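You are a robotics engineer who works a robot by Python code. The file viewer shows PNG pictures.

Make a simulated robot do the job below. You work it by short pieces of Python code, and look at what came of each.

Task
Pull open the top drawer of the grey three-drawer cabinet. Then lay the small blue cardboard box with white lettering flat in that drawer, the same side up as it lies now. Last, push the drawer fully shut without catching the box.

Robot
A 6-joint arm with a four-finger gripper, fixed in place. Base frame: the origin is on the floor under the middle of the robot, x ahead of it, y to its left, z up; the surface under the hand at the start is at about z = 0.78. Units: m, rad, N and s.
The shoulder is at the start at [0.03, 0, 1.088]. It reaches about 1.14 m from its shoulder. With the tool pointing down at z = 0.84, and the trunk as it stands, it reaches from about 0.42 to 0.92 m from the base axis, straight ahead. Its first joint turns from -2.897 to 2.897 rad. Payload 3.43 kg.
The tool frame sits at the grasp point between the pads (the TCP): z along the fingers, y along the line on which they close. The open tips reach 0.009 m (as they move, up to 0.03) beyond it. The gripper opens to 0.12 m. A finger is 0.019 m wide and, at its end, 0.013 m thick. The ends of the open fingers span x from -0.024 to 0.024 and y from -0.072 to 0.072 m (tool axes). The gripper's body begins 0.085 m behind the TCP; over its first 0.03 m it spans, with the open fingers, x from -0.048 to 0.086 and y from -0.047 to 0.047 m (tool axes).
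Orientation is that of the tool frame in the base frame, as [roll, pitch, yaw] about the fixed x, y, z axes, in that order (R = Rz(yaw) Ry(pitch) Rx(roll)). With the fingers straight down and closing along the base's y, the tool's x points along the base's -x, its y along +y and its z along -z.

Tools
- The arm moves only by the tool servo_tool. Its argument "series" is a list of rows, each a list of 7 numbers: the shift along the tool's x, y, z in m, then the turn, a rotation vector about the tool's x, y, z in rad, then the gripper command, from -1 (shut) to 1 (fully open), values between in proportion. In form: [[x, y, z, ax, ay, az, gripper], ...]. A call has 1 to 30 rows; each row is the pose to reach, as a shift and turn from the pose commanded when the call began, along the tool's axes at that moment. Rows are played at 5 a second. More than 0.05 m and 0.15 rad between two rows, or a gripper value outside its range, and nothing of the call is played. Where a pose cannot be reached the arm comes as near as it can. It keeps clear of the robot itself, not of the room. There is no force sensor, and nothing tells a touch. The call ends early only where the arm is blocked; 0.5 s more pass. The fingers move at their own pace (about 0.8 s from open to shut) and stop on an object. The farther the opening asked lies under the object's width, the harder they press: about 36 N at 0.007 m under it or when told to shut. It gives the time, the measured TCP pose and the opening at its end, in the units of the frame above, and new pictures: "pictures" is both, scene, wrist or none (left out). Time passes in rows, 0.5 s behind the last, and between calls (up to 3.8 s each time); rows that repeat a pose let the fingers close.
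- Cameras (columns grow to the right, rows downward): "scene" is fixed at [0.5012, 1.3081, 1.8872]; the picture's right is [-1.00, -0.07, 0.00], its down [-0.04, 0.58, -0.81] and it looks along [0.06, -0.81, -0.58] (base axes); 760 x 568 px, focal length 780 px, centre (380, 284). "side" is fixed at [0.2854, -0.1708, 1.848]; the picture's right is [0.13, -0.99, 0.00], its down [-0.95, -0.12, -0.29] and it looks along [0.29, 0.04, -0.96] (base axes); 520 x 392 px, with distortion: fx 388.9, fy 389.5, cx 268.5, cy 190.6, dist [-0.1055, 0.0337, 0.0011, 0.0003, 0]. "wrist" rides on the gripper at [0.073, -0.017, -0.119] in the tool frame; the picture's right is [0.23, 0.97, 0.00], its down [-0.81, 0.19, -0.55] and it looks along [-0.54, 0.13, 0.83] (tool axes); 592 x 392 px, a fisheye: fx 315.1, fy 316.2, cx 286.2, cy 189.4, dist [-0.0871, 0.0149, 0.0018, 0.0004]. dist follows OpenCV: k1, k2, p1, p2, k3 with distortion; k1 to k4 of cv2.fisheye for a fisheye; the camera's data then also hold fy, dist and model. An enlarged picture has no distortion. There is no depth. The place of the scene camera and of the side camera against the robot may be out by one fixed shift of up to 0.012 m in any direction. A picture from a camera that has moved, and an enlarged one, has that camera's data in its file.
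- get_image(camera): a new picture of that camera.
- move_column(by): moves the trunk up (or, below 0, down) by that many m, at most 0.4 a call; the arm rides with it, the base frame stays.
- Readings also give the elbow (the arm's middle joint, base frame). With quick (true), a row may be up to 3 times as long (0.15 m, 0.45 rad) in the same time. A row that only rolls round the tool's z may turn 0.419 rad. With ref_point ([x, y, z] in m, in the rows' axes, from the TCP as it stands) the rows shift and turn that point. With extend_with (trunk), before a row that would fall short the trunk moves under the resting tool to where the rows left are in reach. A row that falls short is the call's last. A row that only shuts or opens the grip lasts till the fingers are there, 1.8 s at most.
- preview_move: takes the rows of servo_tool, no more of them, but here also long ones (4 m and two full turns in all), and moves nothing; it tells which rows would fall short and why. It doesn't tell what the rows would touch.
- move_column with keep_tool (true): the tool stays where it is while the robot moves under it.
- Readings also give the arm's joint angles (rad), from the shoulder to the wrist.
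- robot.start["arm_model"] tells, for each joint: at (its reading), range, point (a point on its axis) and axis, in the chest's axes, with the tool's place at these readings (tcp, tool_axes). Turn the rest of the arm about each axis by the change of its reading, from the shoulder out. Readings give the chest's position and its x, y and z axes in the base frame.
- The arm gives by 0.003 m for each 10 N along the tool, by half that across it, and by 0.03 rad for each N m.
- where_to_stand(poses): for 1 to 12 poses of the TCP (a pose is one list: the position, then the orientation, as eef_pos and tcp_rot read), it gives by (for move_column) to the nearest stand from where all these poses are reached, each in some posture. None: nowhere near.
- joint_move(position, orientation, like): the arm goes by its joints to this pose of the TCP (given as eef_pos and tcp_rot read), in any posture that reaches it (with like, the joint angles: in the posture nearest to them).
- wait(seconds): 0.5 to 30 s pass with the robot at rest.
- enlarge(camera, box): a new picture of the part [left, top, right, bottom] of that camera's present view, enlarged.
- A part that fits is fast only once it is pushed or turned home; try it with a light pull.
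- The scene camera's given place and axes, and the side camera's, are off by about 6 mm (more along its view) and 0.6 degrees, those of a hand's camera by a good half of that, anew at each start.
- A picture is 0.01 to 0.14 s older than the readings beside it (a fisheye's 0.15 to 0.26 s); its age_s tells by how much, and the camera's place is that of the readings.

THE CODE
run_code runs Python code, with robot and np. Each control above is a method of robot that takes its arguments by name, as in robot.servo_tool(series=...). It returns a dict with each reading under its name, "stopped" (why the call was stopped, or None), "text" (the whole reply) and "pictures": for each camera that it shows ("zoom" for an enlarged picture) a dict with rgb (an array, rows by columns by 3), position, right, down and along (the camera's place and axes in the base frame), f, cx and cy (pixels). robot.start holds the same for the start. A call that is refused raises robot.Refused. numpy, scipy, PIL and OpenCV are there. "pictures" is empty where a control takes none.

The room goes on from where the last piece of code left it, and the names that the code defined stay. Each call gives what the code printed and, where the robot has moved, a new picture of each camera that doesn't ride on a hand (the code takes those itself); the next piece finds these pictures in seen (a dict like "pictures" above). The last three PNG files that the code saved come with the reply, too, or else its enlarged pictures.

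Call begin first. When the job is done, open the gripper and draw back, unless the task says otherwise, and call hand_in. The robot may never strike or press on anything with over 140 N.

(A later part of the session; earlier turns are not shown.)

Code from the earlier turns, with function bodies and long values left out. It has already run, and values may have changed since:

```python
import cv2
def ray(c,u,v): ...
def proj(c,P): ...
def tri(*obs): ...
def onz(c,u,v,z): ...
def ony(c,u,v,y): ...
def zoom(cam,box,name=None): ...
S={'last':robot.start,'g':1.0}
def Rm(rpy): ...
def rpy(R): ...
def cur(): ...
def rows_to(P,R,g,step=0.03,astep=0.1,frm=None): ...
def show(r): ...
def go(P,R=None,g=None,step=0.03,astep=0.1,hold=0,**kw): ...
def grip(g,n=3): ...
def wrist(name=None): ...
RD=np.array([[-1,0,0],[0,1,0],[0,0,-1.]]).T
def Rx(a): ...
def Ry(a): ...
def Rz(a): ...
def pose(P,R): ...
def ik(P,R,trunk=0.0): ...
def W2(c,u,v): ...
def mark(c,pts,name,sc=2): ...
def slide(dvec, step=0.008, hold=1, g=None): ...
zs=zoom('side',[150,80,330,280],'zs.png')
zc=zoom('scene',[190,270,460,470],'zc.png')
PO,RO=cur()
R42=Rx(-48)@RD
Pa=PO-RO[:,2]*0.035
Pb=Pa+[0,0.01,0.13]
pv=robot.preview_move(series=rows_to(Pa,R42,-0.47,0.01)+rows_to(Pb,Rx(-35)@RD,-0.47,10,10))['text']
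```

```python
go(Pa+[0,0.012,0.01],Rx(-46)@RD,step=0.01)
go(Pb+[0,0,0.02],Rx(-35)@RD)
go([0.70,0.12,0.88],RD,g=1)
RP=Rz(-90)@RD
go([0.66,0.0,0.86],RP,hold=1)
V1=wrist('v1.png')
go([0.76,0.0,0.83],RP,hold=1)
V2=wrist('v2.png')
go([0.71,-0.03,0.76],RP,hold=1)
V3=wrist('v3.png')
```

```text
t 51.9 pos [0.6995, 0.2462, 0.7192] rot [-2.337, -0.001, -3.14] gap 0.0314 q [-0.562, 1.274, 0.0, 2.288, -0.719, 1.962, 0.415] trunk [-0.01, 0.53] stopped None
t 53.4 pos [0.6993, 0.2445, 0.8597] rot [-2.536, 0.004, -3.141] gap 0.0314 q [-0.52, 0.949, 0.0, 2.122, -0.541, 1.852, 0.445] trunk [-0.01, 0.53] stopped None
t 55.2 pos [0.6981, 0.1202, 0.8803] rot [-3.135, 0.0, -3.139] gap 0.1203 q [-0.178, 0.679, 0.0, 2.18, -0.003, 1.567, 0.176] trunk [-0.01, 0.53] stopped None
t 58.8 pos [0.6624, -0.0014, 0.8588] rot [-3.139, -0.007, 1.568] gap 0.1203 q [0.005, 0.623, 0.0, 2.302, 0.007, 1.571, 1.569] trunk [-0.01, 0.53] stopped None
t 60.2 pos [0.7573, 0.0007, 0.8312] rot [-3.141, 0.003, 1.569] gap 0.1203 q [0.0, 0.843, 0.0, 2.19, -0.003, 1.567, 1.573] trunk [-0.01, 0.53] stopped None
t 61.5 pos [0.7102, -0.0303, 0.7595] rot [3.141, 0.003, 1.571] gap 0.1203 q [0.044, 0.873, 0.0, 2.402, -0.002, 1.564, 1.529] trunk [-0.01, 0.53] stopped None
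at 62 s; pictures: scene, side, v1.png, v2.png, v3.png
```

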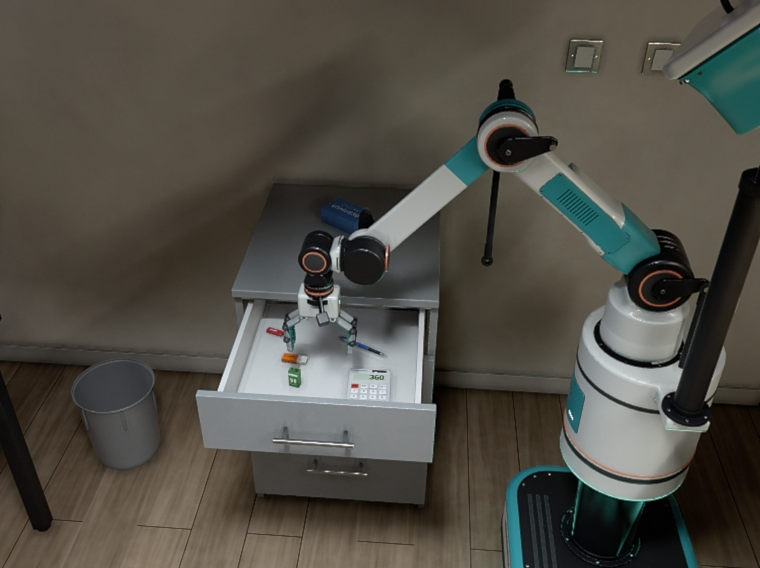

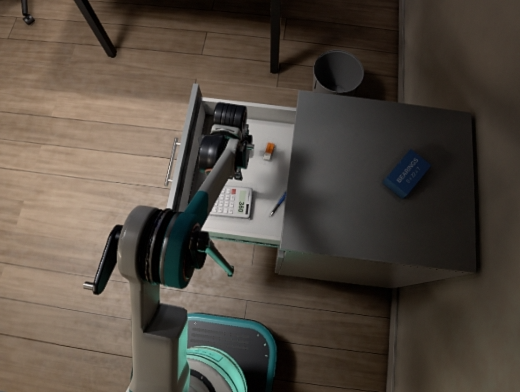

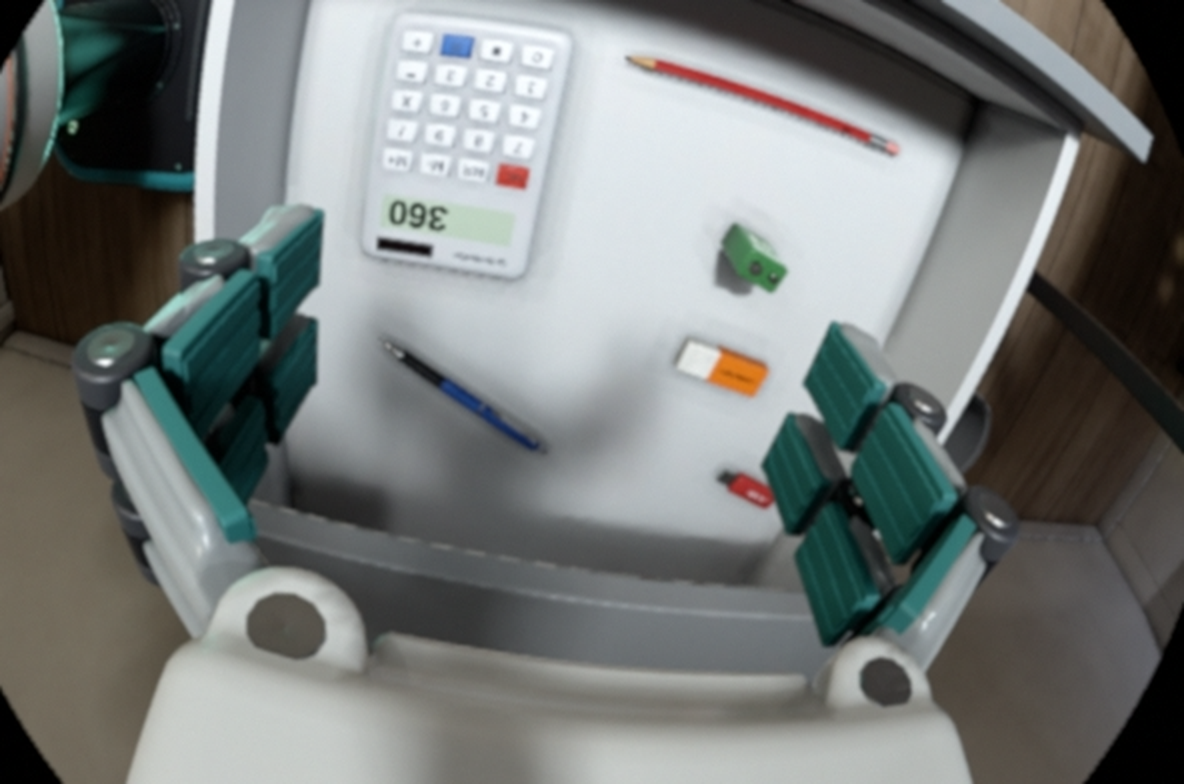

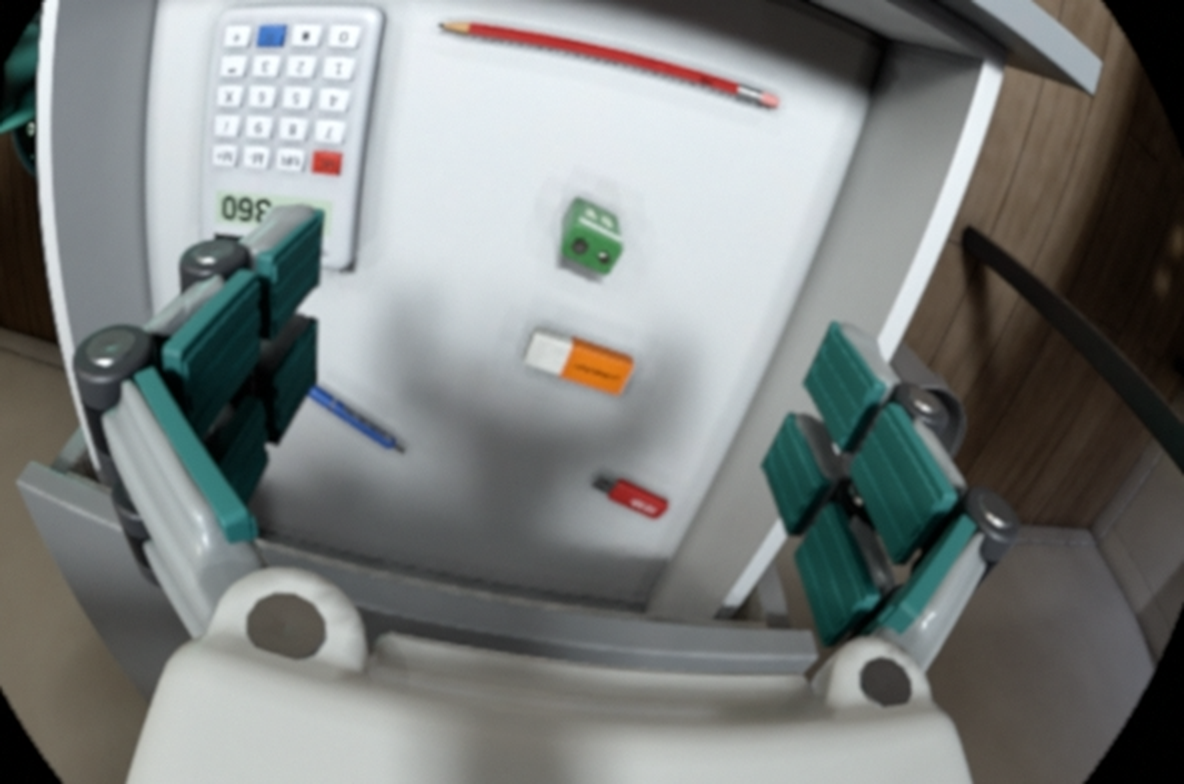

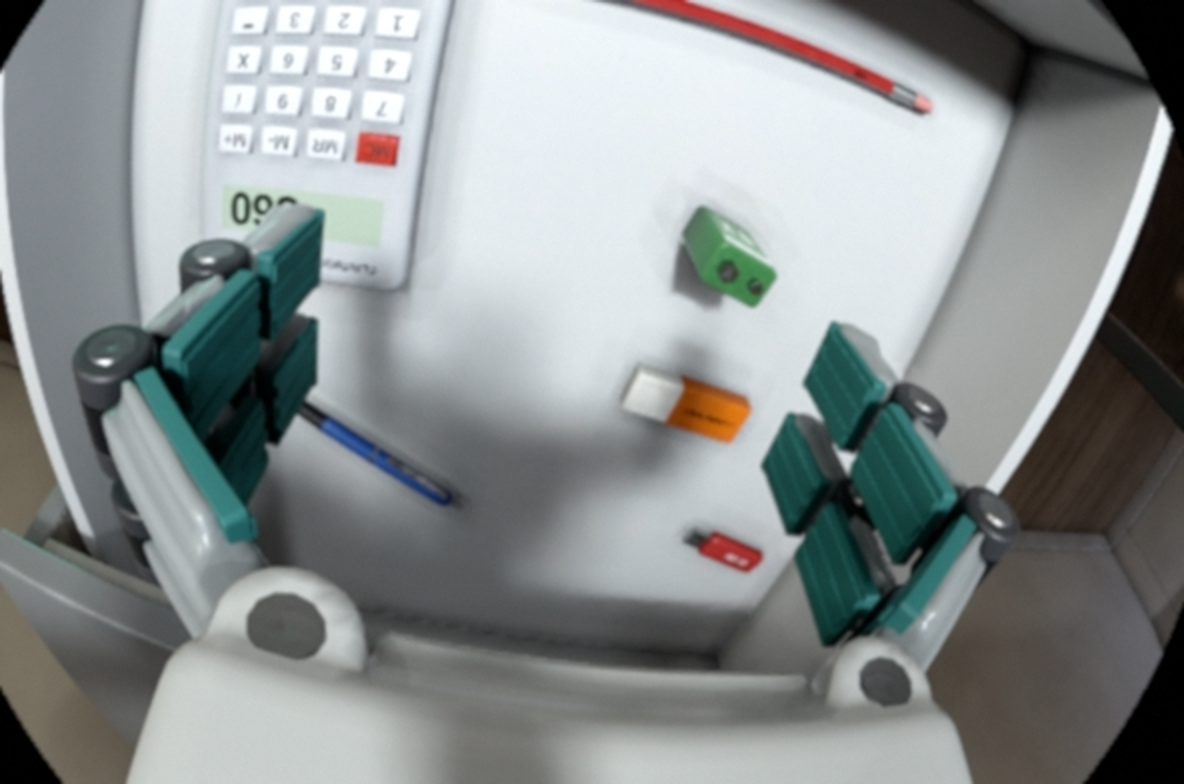

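```python
print('pencil eraser tip',tri(W2(V1,898,151),W2(V2,777,102),W2(V3,931,107)))
print('pencil tip',tri(W2(V1,627,60),W2(V2,441,26)))
print('pen end',tri(W2(V1,547,451),W2(V2,405,450),W2(V3,464,503)))
print('red key',tri(W2(V1,512,176),W2(V2,326,163),W2(V3,377,149)))
print('eraser top c1',tri(W2(V1,689,340),W2(V2,535,333),W2(V3,639,369)))
print('eraser top c2',tri(W2(V1,677,367),W2(V2,526,362),W2(V3,623,405)))
print('eraser top c3',tri(W2(V1,755,396),W2(V2,620,394),W2(V3,732,441)))
print('usb tip',tri(W2(V1,720,477),W2(V2,595,482),W2(V3,687,537)))
print('bat term1',tri(W2(V1,757,269),W2(V2,580,246),W2(V3,728,272)))
print('bat term2',tri(W2(V1,774,279),W2(V2,604,257),W2(V3,756,287)))
print('bat foot',tri(W2(V1,735,223),W2(V2,577,197),W2(V3,700,206)))
print('calc corner',tri(W2(V1,521,275),W2(V2,349,267),W2(V3,402,287)))
print('floor corner',tri(W2(V1,976,100),W2(V2,888,42),W2(V3,1030,46)))
go([0.71,-0.03,0.92],RP)
RB=Rz(-35)@RD
go([0.66,-0.40,0.93],RB,hold=1)
B1=wrist('v1.png')
go([0.64,-0.55,0.93],RB,hold=1)
B2=wrist('v2.png')
go([0.70,-0.54,0.885],RB,hold=1)
B3=wrist('v3.png')
```

```text
pencil eraser tip (array([0.8504, 0.061 , 0.6378]), [0.0004, 0.0008, 0.0007])
pencil tip (array([0.6778, 0.0577, 0.6338]), [0.0003, 0.0003])
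pen end (array([ 0.6918, -0.2127,  0.6318]), [0.0007, 0.0016, 0.001])
red key (array([ 0.6324, -0.0192,  0.6493]), [0.0008, 0.0013, 0.0005])
eraser top c1 (array([ 0.7601, -0.101 ,  0.6371]), [0.0013, 0.002, 0.0007])
eraser top c2 (array([ 0.7587, -0.1221,  0.6367]), [0.0012, 0.0015, 0.0006])
eraser top c3 (array([ 0.8175, -0.1285,  0.6412]), [0.0009, 0.0014, 0.0004])
usb tip (array([ 0.822 , -0.2056,  0.6369]), [0.0007, 0.001, 0.0004])
bat term1 (array([ 0.7683, -0.0284,  0.6796]), [0.0006, 0.0009, 0.0005])
bat term2 (array([ 0.7805, -0.0314,  0.679 ]), [0.0006, 0.0009, 0.0004])
bat foot (array([ 0.7652, -0.0206,  0.6292]), [0.0008, 0.001, 0.0006])
calc corner (array([ 0.6489, -0.0801,  0.6418]), [0.0015, 0.0015, 0.0005])
floor corner (array([0.9052, 0.1212, 0.6284]), [0.0017, 0.0017, 0.0018])
t 63.2 pos [0.7119, -0.031, 0.9196] rot [-3.141, -0.005, 1.569] gap 0.1203 q [0.049, 0.635, 0.0, 2.094, 0.005, 1.569, 1.524] trunk [-0.01, 0.53] stopped None
t 66.9 pos [0.6611, -0.3991, 0.9309] rot [3.138, 0.006, 2.53] gap 0.1203 q [0.567, 0.761, 0.0, 1.963, 0.003, 1.562, 0.044] trunk [-0.01, 0.53] stopped None
t 68.8 pos [0.64, -0.5514, 0.9285] rot [-3.14, -0.006, 2.532] gap 0.1203 q [0.733, 0.97, 0.0, 1.787, -0.002, 1.573, -0.124] trunk [-0.01, 0.53] stopped None
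t 69.9 pos [0.6995, -0.5376, 0.8858] rot [-3.137, 0.002, 2.535] gap 0.1203 q [0.675, 1.126, 0.0, 1.752, -0.003, 1.564, -0.068] trunk [-0.01, 0.53] stopped None
at 70 s; pictures: scene, side, v1.png, v2.png, v3.png
```

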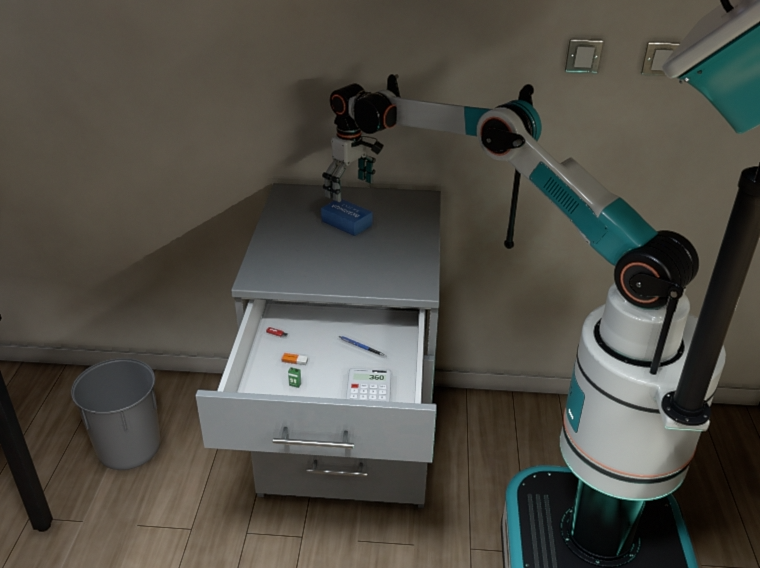

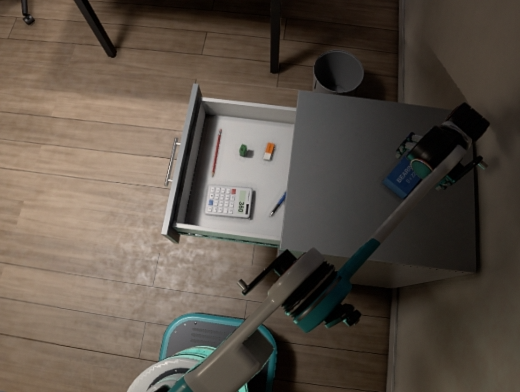

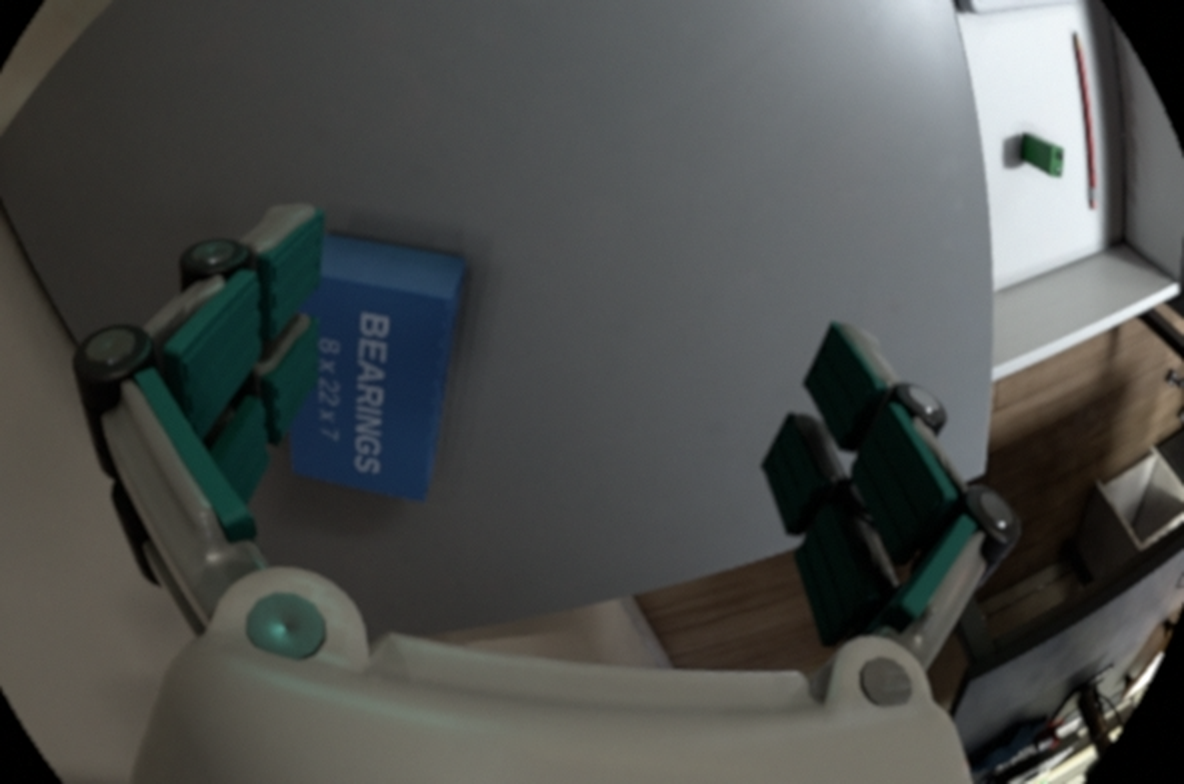

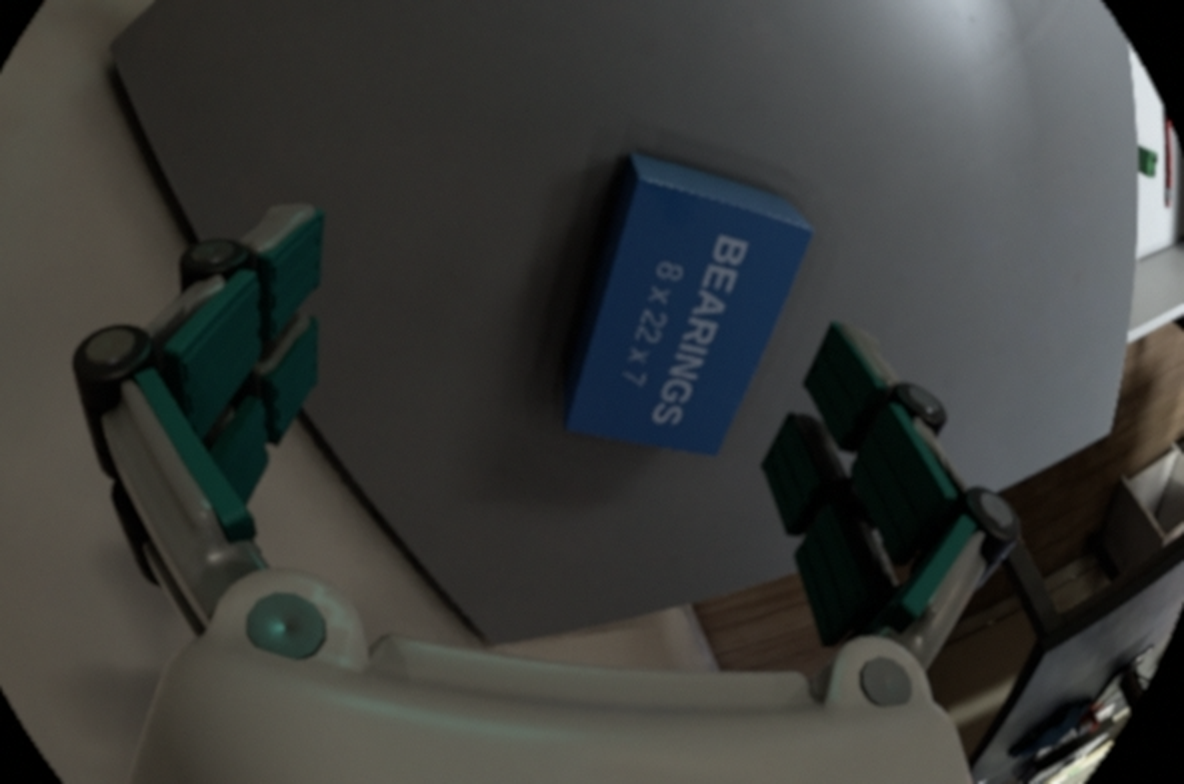

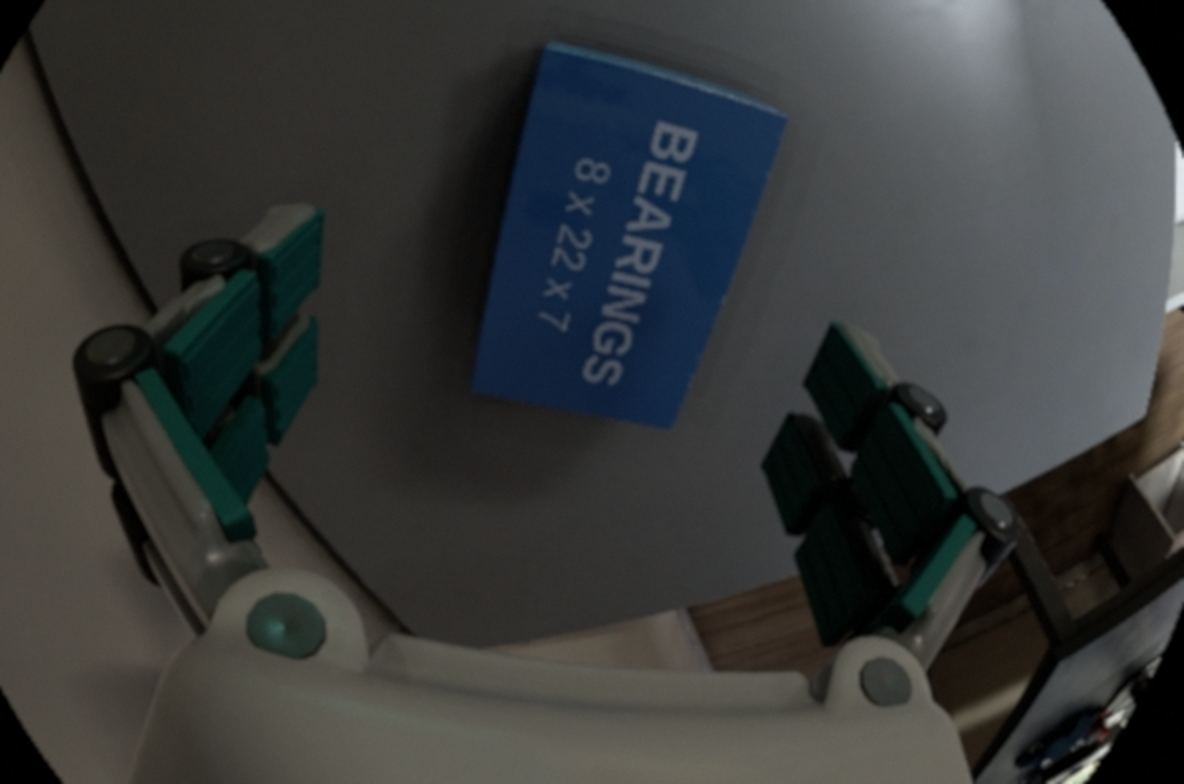

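```python
c1=tri(W2(B1,455,299),W2(B2,812,232),W2(B3,787,120))
c2=tri(W2(B1,425,499),W2(B2,717,454),W2(B3,671,428))
c3=tri(W2(B1,293,472),W2(B2,568,429),W2(B3,472,391))
c4=tri(W2(B2,638,180),W2(B3,546,48))
b1=tri(W2(B1,465,257),W2(B2,789,201))
for c in (c1,c2,c3,c4,b1): print(c)
print('bottom corner on 0.783',onz(*W2(B2,632,153),0.783),onz(*W2(B1,465,257),0.783))
print('cab corners',tri(W2(B1,986,472),W2(B2,1111,432),W2(B3,1146,415)))
C=np.array([c[0] for c in (c1,c2,c3,c4)])
ctr=C.mean(0); L=(C[1]-C[0]+C[2]-C[3])/2; Wd=(C[0]-C[3]+C[1]-C[2])/2
print(ctr,np.linalg.norm(L[:2]),np.degrees(np.arctan2(L[1],L[0])),np.linalg.norm(Wd[:2]),np.degrees(np.arctan2(Wd[1],Wd[0])))
for zt in (0.822,0.826,0.83):
    Q=np.array([onz(*W2(B3,u,v),zt) for u,v in ((787,120),(671,428),(472,391),(546,48))])
    L=(Q[1]-Q[0]+Q[2]-Q[3])/2; Wd=(Q[0]-Q[3]+Q[1]-Q[2])/2
    print(Q.mean(0),np.linalg.norm(L[:2]),np.degrees(np.arctan2(L[1],L[0])),np.linalg.norm(Wd[:2]),np.degrees(np.arctan2(Wd[1],Wd[0])))
```

```text
(array([ 0.6796, -0.459 ,  0.8191]), [0.0003, 0.0008, 0.0006])
(array([ 0.7755, -0.5279,  0.821 ]), [0.001, 0.001, 0.0015])
(array([ 0.7318, -0.588 ,  0.8243]), [0.001, 0.0011, 0.0017])
(array([ 0.6341, -0.5205,  0.8298]), [0.0002, 0.0002])
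(array([ 0.6761, -0.4577,  0.7861]), [0.0015, 0.0015])
bottom corner on 0.783 [ 0.6349 -0.5189  0.783 ] [ 0.6755 -0.4583  0.783 ]
cab corners (array([ 0.947 , -0.1872,  0.7818]), [0.001, 0.0006, 0.0013])
[ 0.7052 -0.5238  0.8236] 0.11841970250422204 -35.16317365474207 0.07541286908535799 53.755471565652726
[ 0.7056 -0.5251  0.822 ] 0.12075039060032283 -35.20190214577318 0.07498229860212752 54.97697734204732
[ 0.7039 -0.5248  0.826 ] 0.11812538210901151 -35.20190214577316 0.07335224863251609 54.97697734204734
[ 0.7023 -0.5244  0.83  ] 0.11550037361769999 -35.2019021457732 0.07172219866290457 54.97697734204732
at 70 s; pictures: none, as the robot has not moved
```

```python
RB=Rz(-35.2)@RD
PB=np.array([0.7048,-0.5245,0.821])
go(PB+[0,0,0.05],RB,g=0.75,hold=2)
go(PB,RB,step=0.01,hold=2)
wrist('w1.png')
zb2=zoom('scene',[295,160,405,245],'zb2.png')
```

```text
t 70.5 pos [0.7041, -0.5245, 0.8713] rot [3.14, -0.003, 2.523] gap 0.1049 q [0.661, 1.129, 0.0, 1.785, 0.002, 1.571, -0.045] trunk [-0.01, 0.53] stopped None
t 72.2 pos [0.7072, -0.5246, 0.8206] rot [3.14, 0.001, 2.53] gap 0.1049 q [0.661, 1.18, 0.0, 1.869, 0.003, 1.564, -0.049] trunk [-0.01, 0.53] stopped None
at 72 s; pictures: scene, side, w1.png, zb2.png
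```

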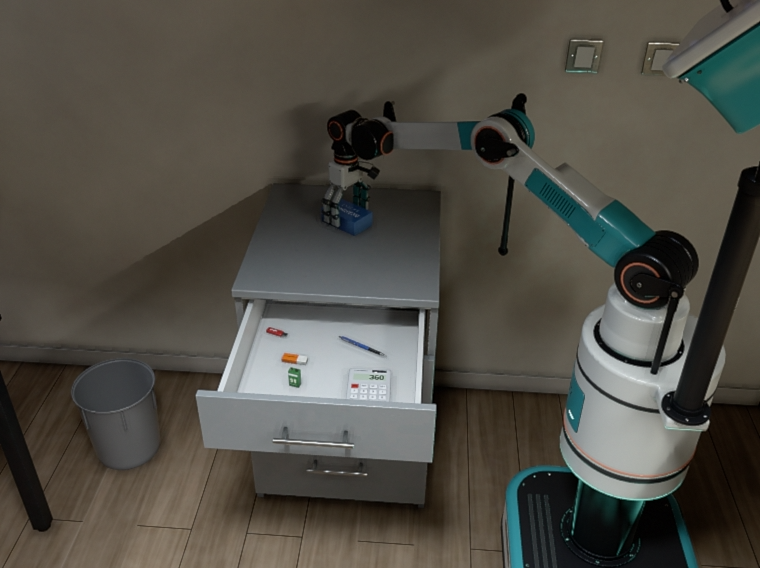

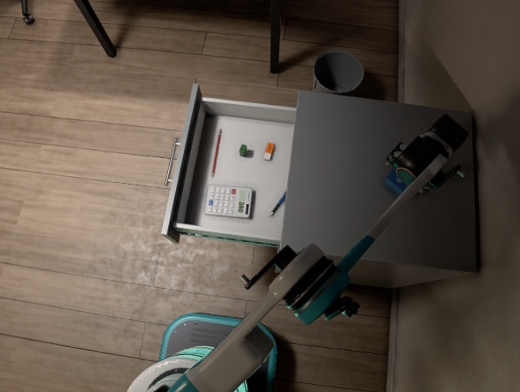

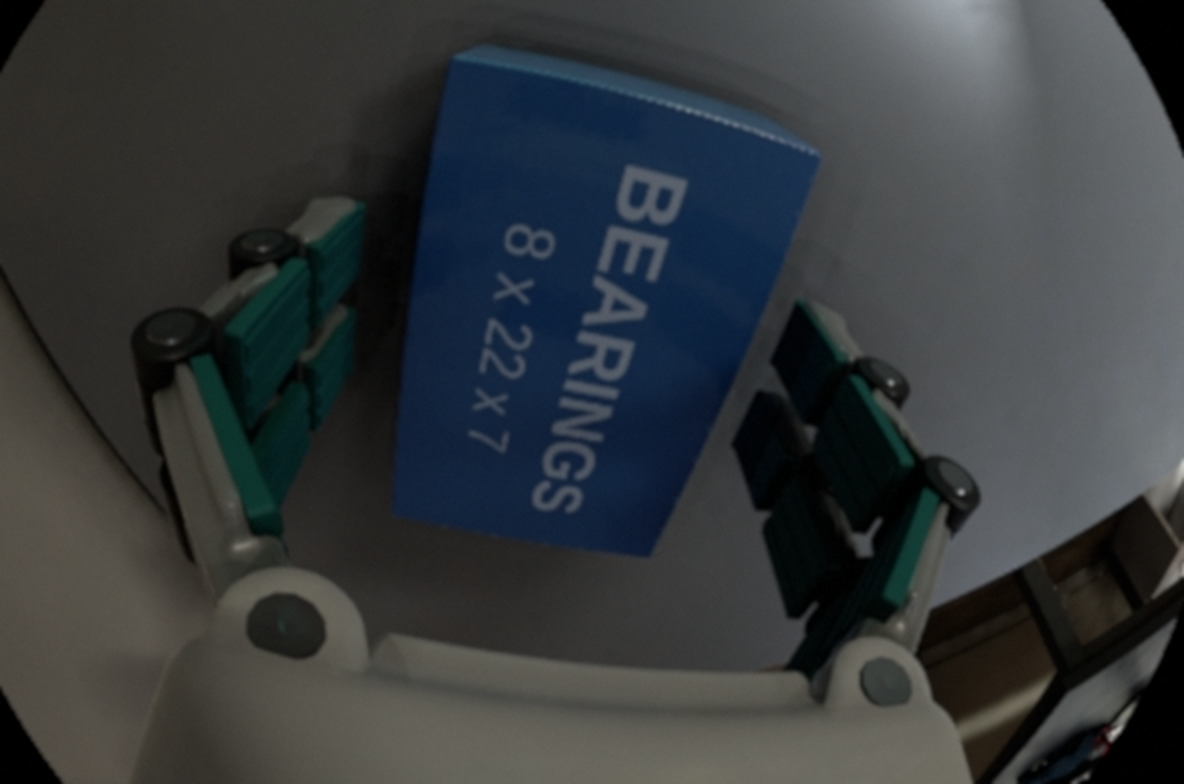

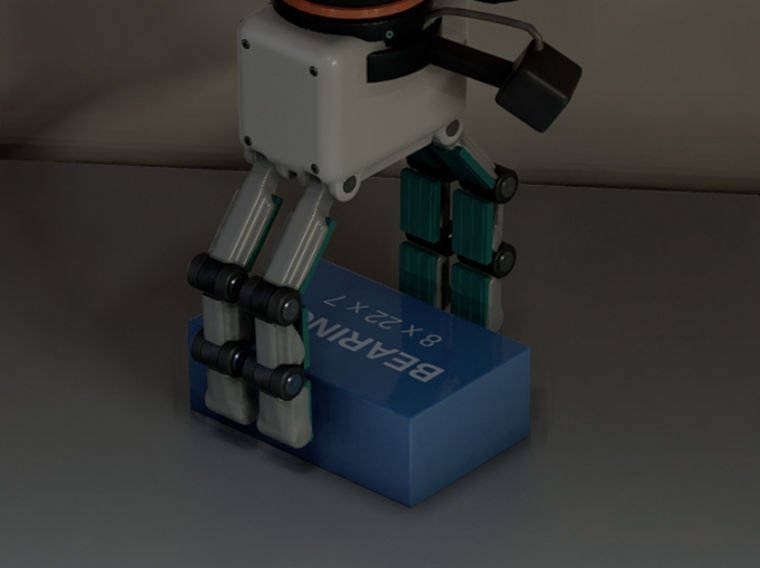

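```python
rows=[[0,0,0,0,0,0,g] for g in (0.55,0.4,0.3,0.22,0.14,0.14,0.14)]
r=robot.servo_tool(series=rows);S['last']=r;S['g']=0.14;show(r)
PGB,RGB_=cur()
G1=wrist('w1.png')
slide([0,0,0.02],step=0.005)
G2=wrist('w2.png')
zb2=zoom('scene',[295,160,405,245],'zb2.png')
```

```text
t 74.9 pos [0.7068, -0.5247, 0.8209] rot [3.14, 0.003, 2.53] gap 0.0749 q [0.661, 1.178, 0.0, 1.871, 0.003, 1.562, -0.051] trunk [-0.01, 0.53] stopped None
t 76.1 pos [0.7083, -0.5259, 0.8402] rot [3.14, 0.001, 2.53] gap 0.0748 q [0.661, 1.157, 0.0, 1.84, 0.003, 1.564, -0.051] trunk [-0.01, 0.53] stopped None
at 76 s; pictures: scene, side, w1.png, w2.png, zb2.png
```

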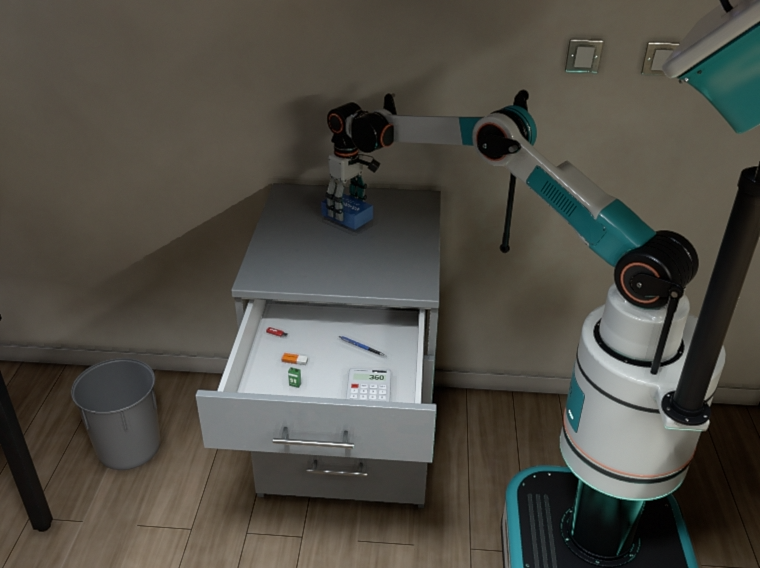

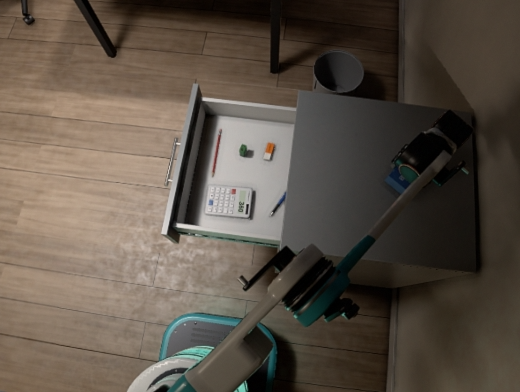

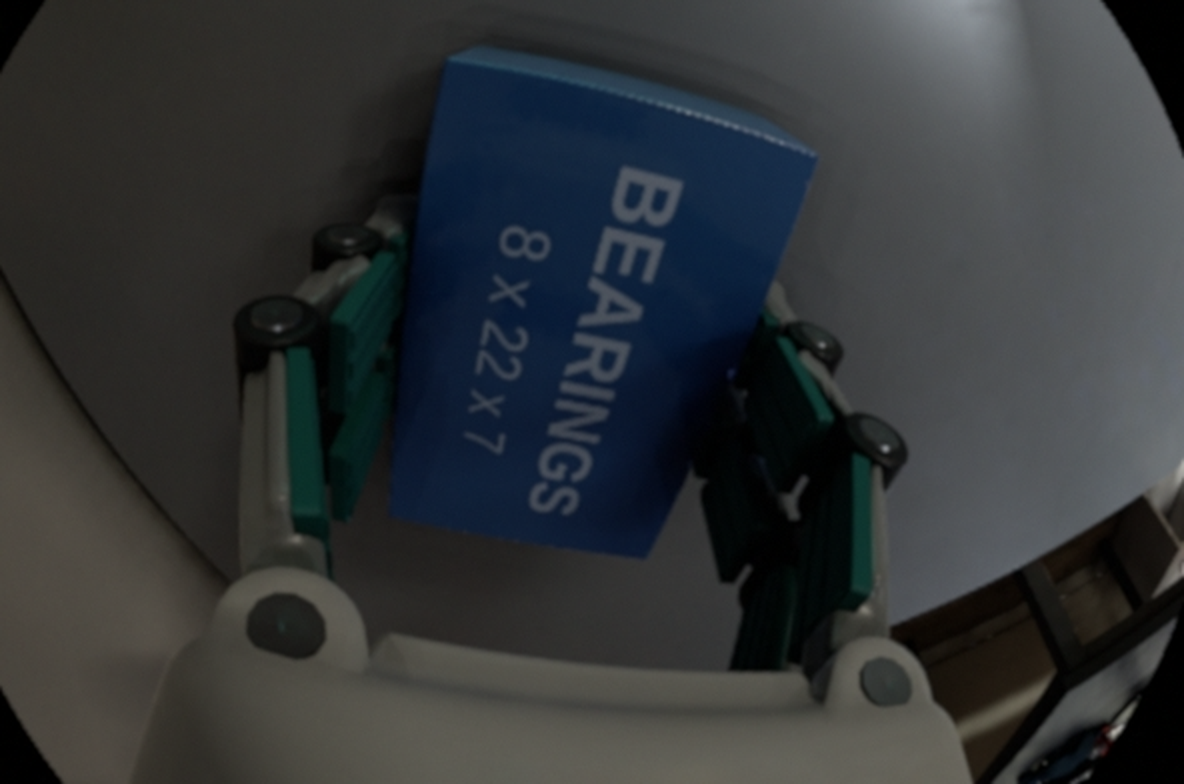

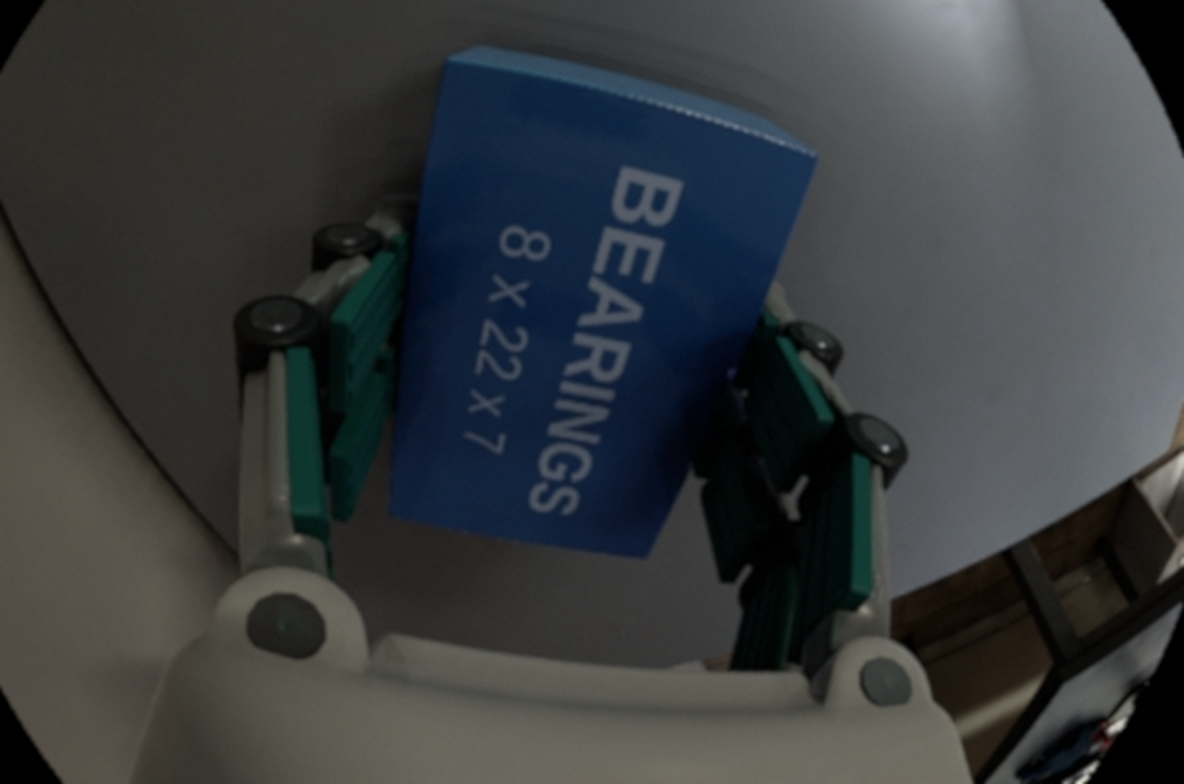

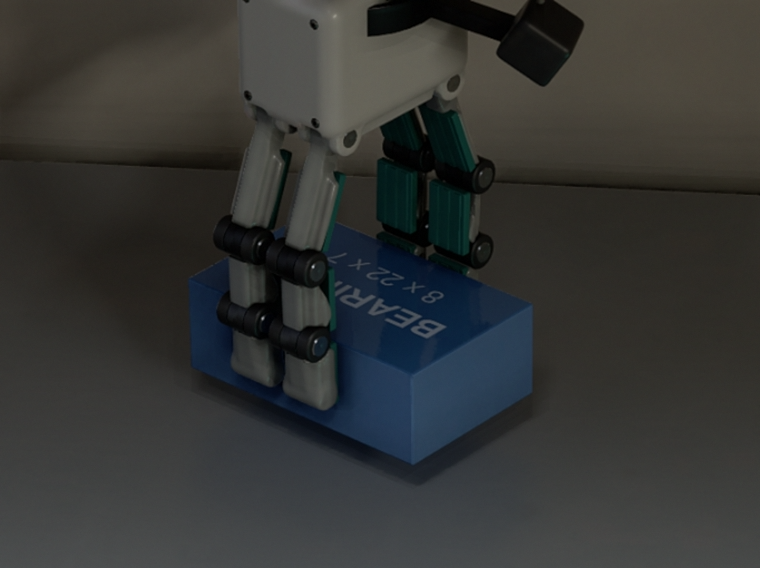

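```python
go([0.705,-0.52,0.89],RB,step=0.015)
go([0.704,-0.095,0.89],RP,step=0.02,astep=0.05,hold=1)
go([0.704,-0.095,0.735],RP,step=0.015,hold=2)
G3=wrist()
p,R=cur()
foot=[[p[0]+dx,p[1]+dy,0.629] for dx in (-0.0375,0.0375) for dy in (-0.058,0,0.062)]
mark(G3,foot+[[0.7601,-0.101,0.6371],[0.6489,-0.0801,0.6418],[0.7683,-0.0284,0.6796]],'w1.png')
zc=zoom('scene',[250,280,410,410],'zc.png')
```

```text
t 77.2 pos [0.7038, -0.5189, 0.8908] rot [3.14, 0.001, 2.53] gap 0.0748 q [0.658, 1.087, 0.0, 1.777, 0.003, 1.564, -0.047] trunk [-0.01, 0.53] stopped None
t 82.9 pos [0.7046, -0.0956, 0.8907] rot [-3.135, 0.0, 1.571] gap 0.0748 q [0.143, 0.672, 0.0, 2.157, 0.0, 1.571, 1.428] trunk [-0.01, 0.53] stopped None
t 85.5 pos [0.7051, -0.0947, 0.7336] rot [3.139, -0.001, 1.573] gap 0.0748 q [0.141, 0.92, 0.0, 2.447, 0.002, 1.564, 1.428] trunk [-0.01, 0.53] stopped None
at 86 s; pictures: scene, side, w1.png, zc.png
```

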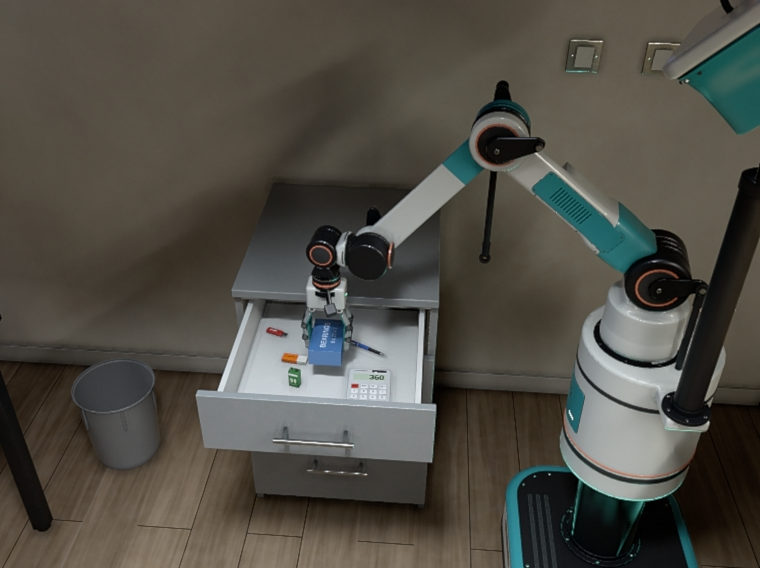

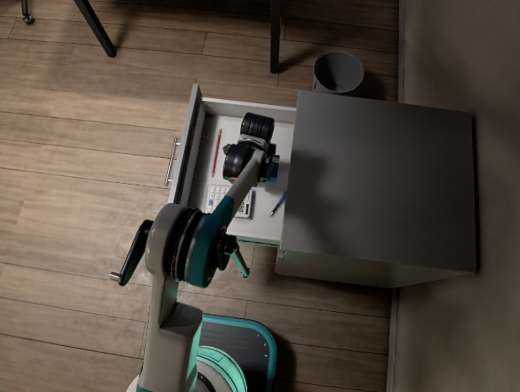

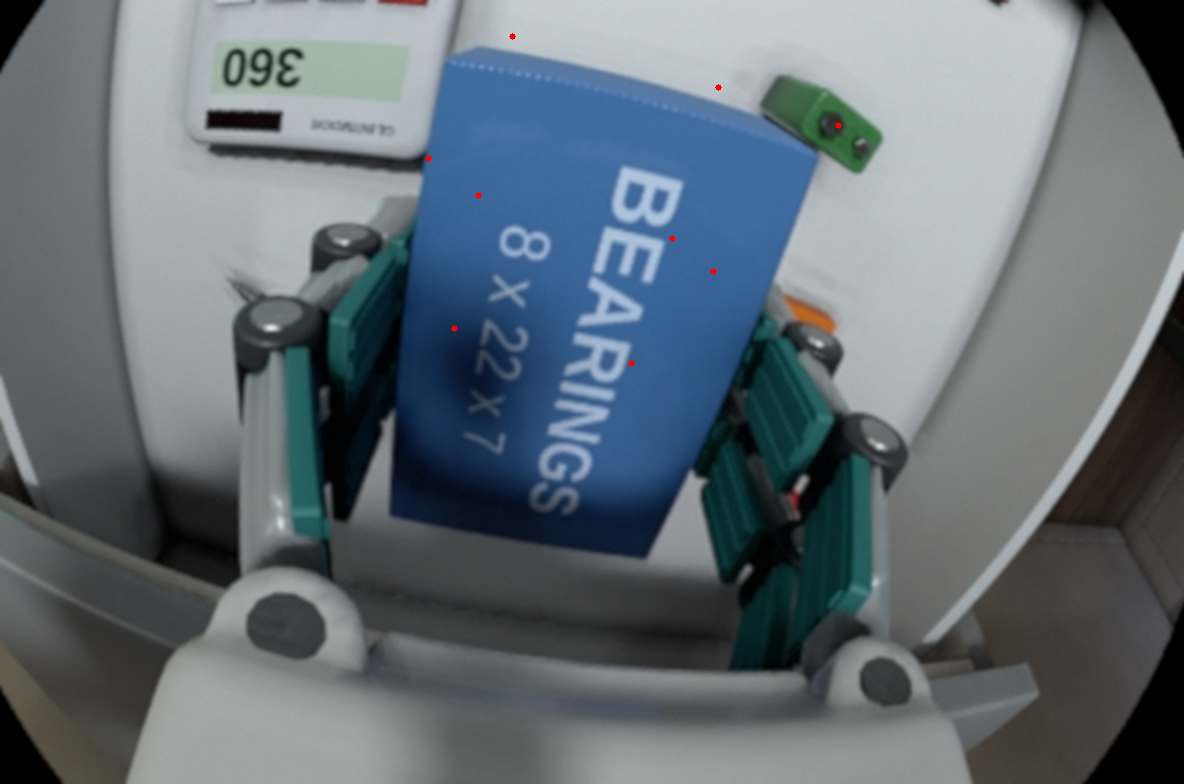

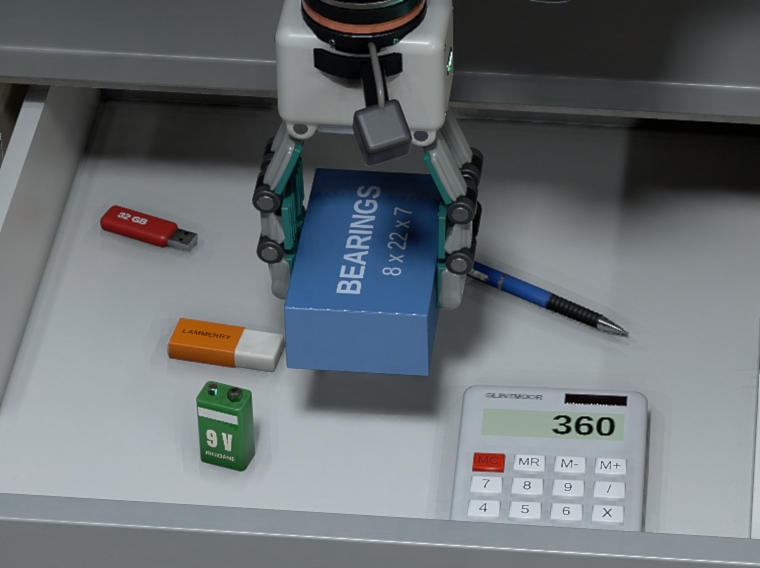

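```python
go([0.7035,-0.102,0.70],RP,step=0.008,hold=1)
go([0.7035,-0.102,0.675],RP,step=0.005,hold=2)
G4=wrist('w1.png')
zc=zoom('scene',[270,300,390,400],'zc.png')
```

```text
t 87.0 pos [0.7037, -0.1026, 0.7004] rot [3.137, -0.001, 1.563] gap 0.0748 q [0.152, 0.983, 0.0, 2.498, 0.002, 1.564, 1.426] trunk [-0.01, 0.53] stopped None
t 88.6 pos [0.7027, -0.1027, 0.6754] rot [3.14, 0.002, 1.57] gap 0.0748 q [0.152, 1.031, 0.0, 2.534, 0.002, 1.566, 1.419] trunk [-0.01, 0.53] stopped None
at 89 s; pictures: scene, side, w1.png, zc.png
```

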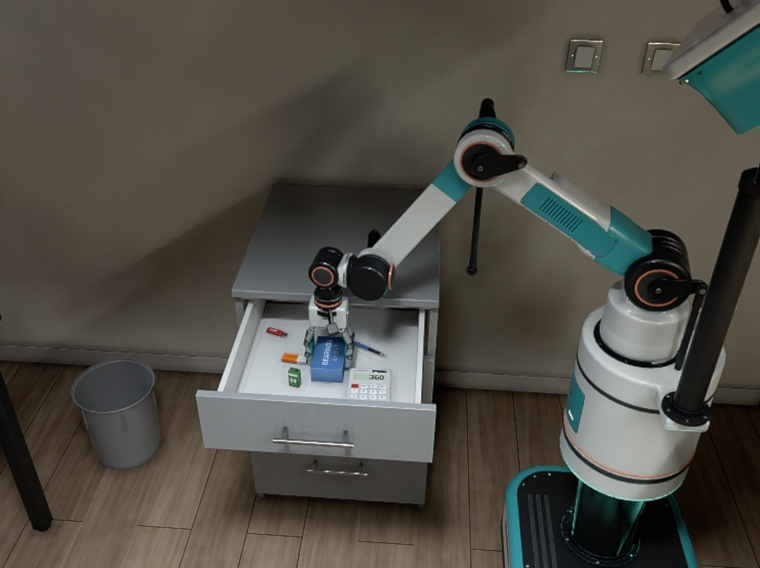

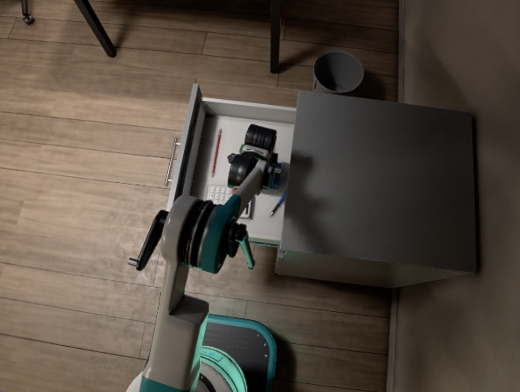

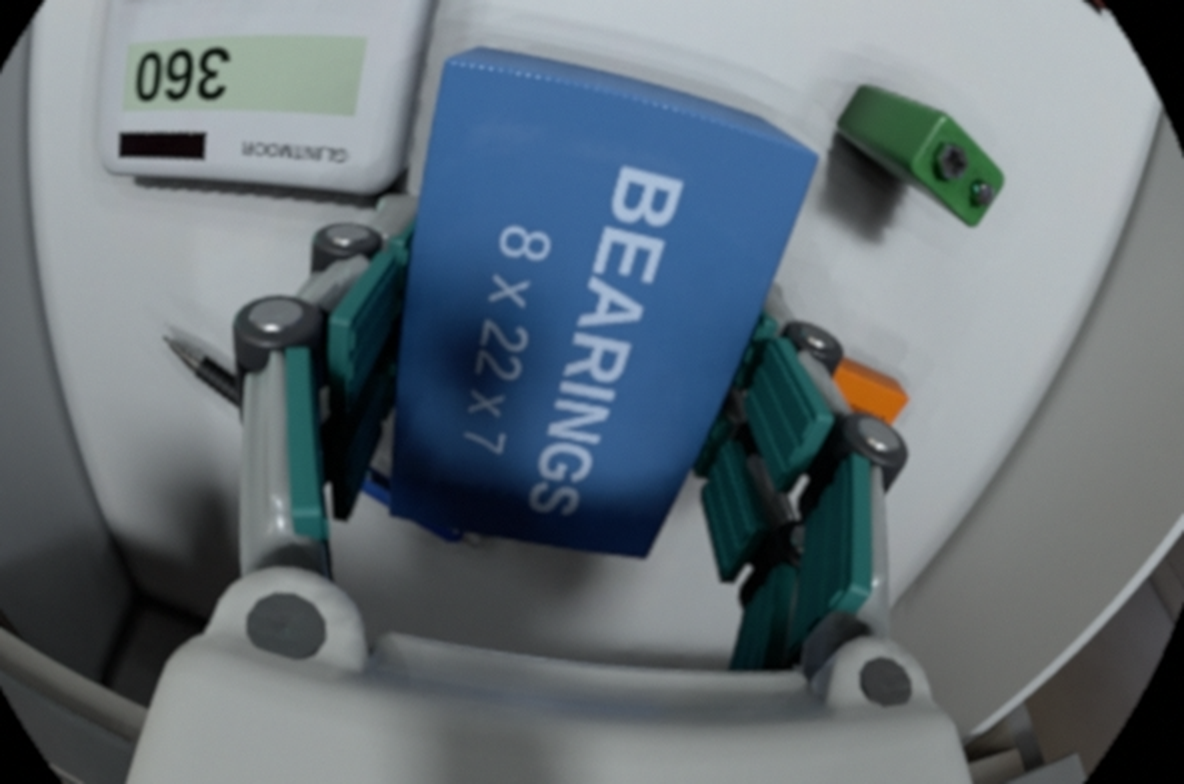

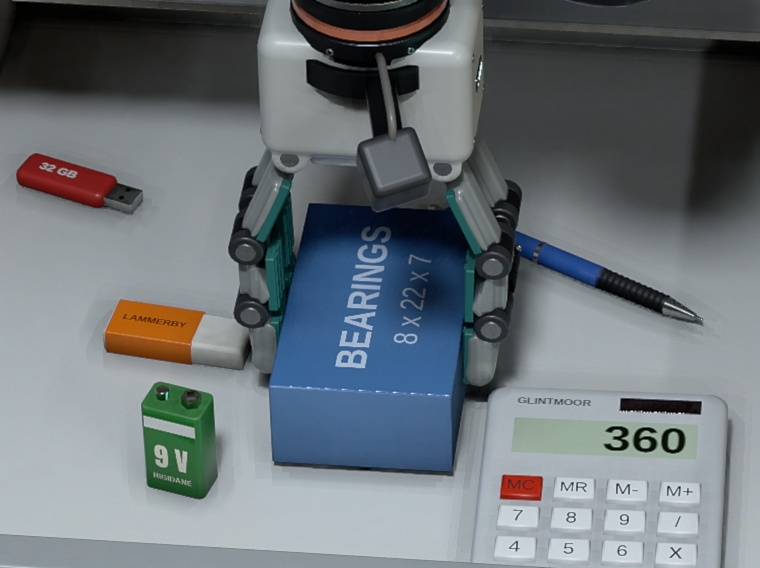

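```python
slide([0.0005,-0.006,0],step=0.003)
def patch(cam,box): return cv2.cvtColor(zoom(cam,box)['rgb'],cv2.COLOR_RGB2GRAY).astype(np.float32)
def shift(a,b,roi,m=25):
    x0,y0,x1,y1=roi; t=a[y0:y1,x0:x1]; s=b[y0-m:y1+m,x0-m:x1+m]
    c=cv2.matchTemplate(s,t,cv2.TM_CCOEFF_NORMED); _,mx,_,(i,j)=cv2.minMaxLoc(c)
    f=lambda l,c_,r:0.5*(l-r)/(l-2*c_+r)
    di=f(c[j,i-1],c[j,i],c[j,i+1]) if 0<i<2*m else 0; dj=f(c[j-1,i],c[j,i],c[j+1,i]) if 0<j<2*m else 0
    return round(i+di-m,2),round(j+dj-m,2),round(mx,2)
BX=[270,300,390,400]
a=patch('scene',BX)
for k in range(4):
    slide([0,0,-0.002],step=0.001,hold=1)
    b=patch('scene',BX)
    s=shift(a,b,(330,255,440,370)); print('box',s,'hand',shift(a,b,(270,50,470,170)))
    a=b
    if s[1]<1.8: break
G5=wrist('w1.png'); zc=zoom('scene',BX,'zc.png')
```

```text
t 89.5 pos [0.7035, -0.1084, 0.6743] rot [3.14, 0.002, 1.57] gap 0.0748 q [0.161, 1.035, 0.0, 2.531, 0.002, 1.566, 1.41] trunk [-0.01, 0.53] stopped None
t 90.2 pos [0.7034, -0.1084, 0.6733] rot [3.14, 0.002, 1.57] gap 0.0748 q [0.161, 1.037, 0.0, 2.532, 0.002, 1.566, 1.41] trunk [-0.01, 0.53] stopped None
box (np.float32(0.72), np.float32(2.63), 0.98) hand (np.float32(0.66), np.float32(3.04), 1.0)
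t 91.2 pos [0.7044, -0.1087, 0.6714] rot [3.139, 0.002, 1.57] gap 0.0748 q [0.159, 1.042, 0.0, 2.532, -0.003, 1.564, 1.412] trunk [-0.01, 0.53] stopped None
box (np.float32(-2.59), np.float32(1.96), 0.98) hand (np.float32(-3.1), np.float32(3.28), 1.0)
t 91.9 pos [0.7042, -0.1086, 0.6714] rot [3.139, 0.002, 1.572] gap 0.0752 q [0.159, 1.044, 0.0, 2.532, -0.003, 1.564, 1.41] trunk [-0.01, 0.53] stopped None
box (np.float32(0.74), np.float32(0.13), 0.99) hand (np.float32(1.05), np.float32(0.19), 1.0)
at 92 s; pictures: scene, side, w1.png, zc.png
```

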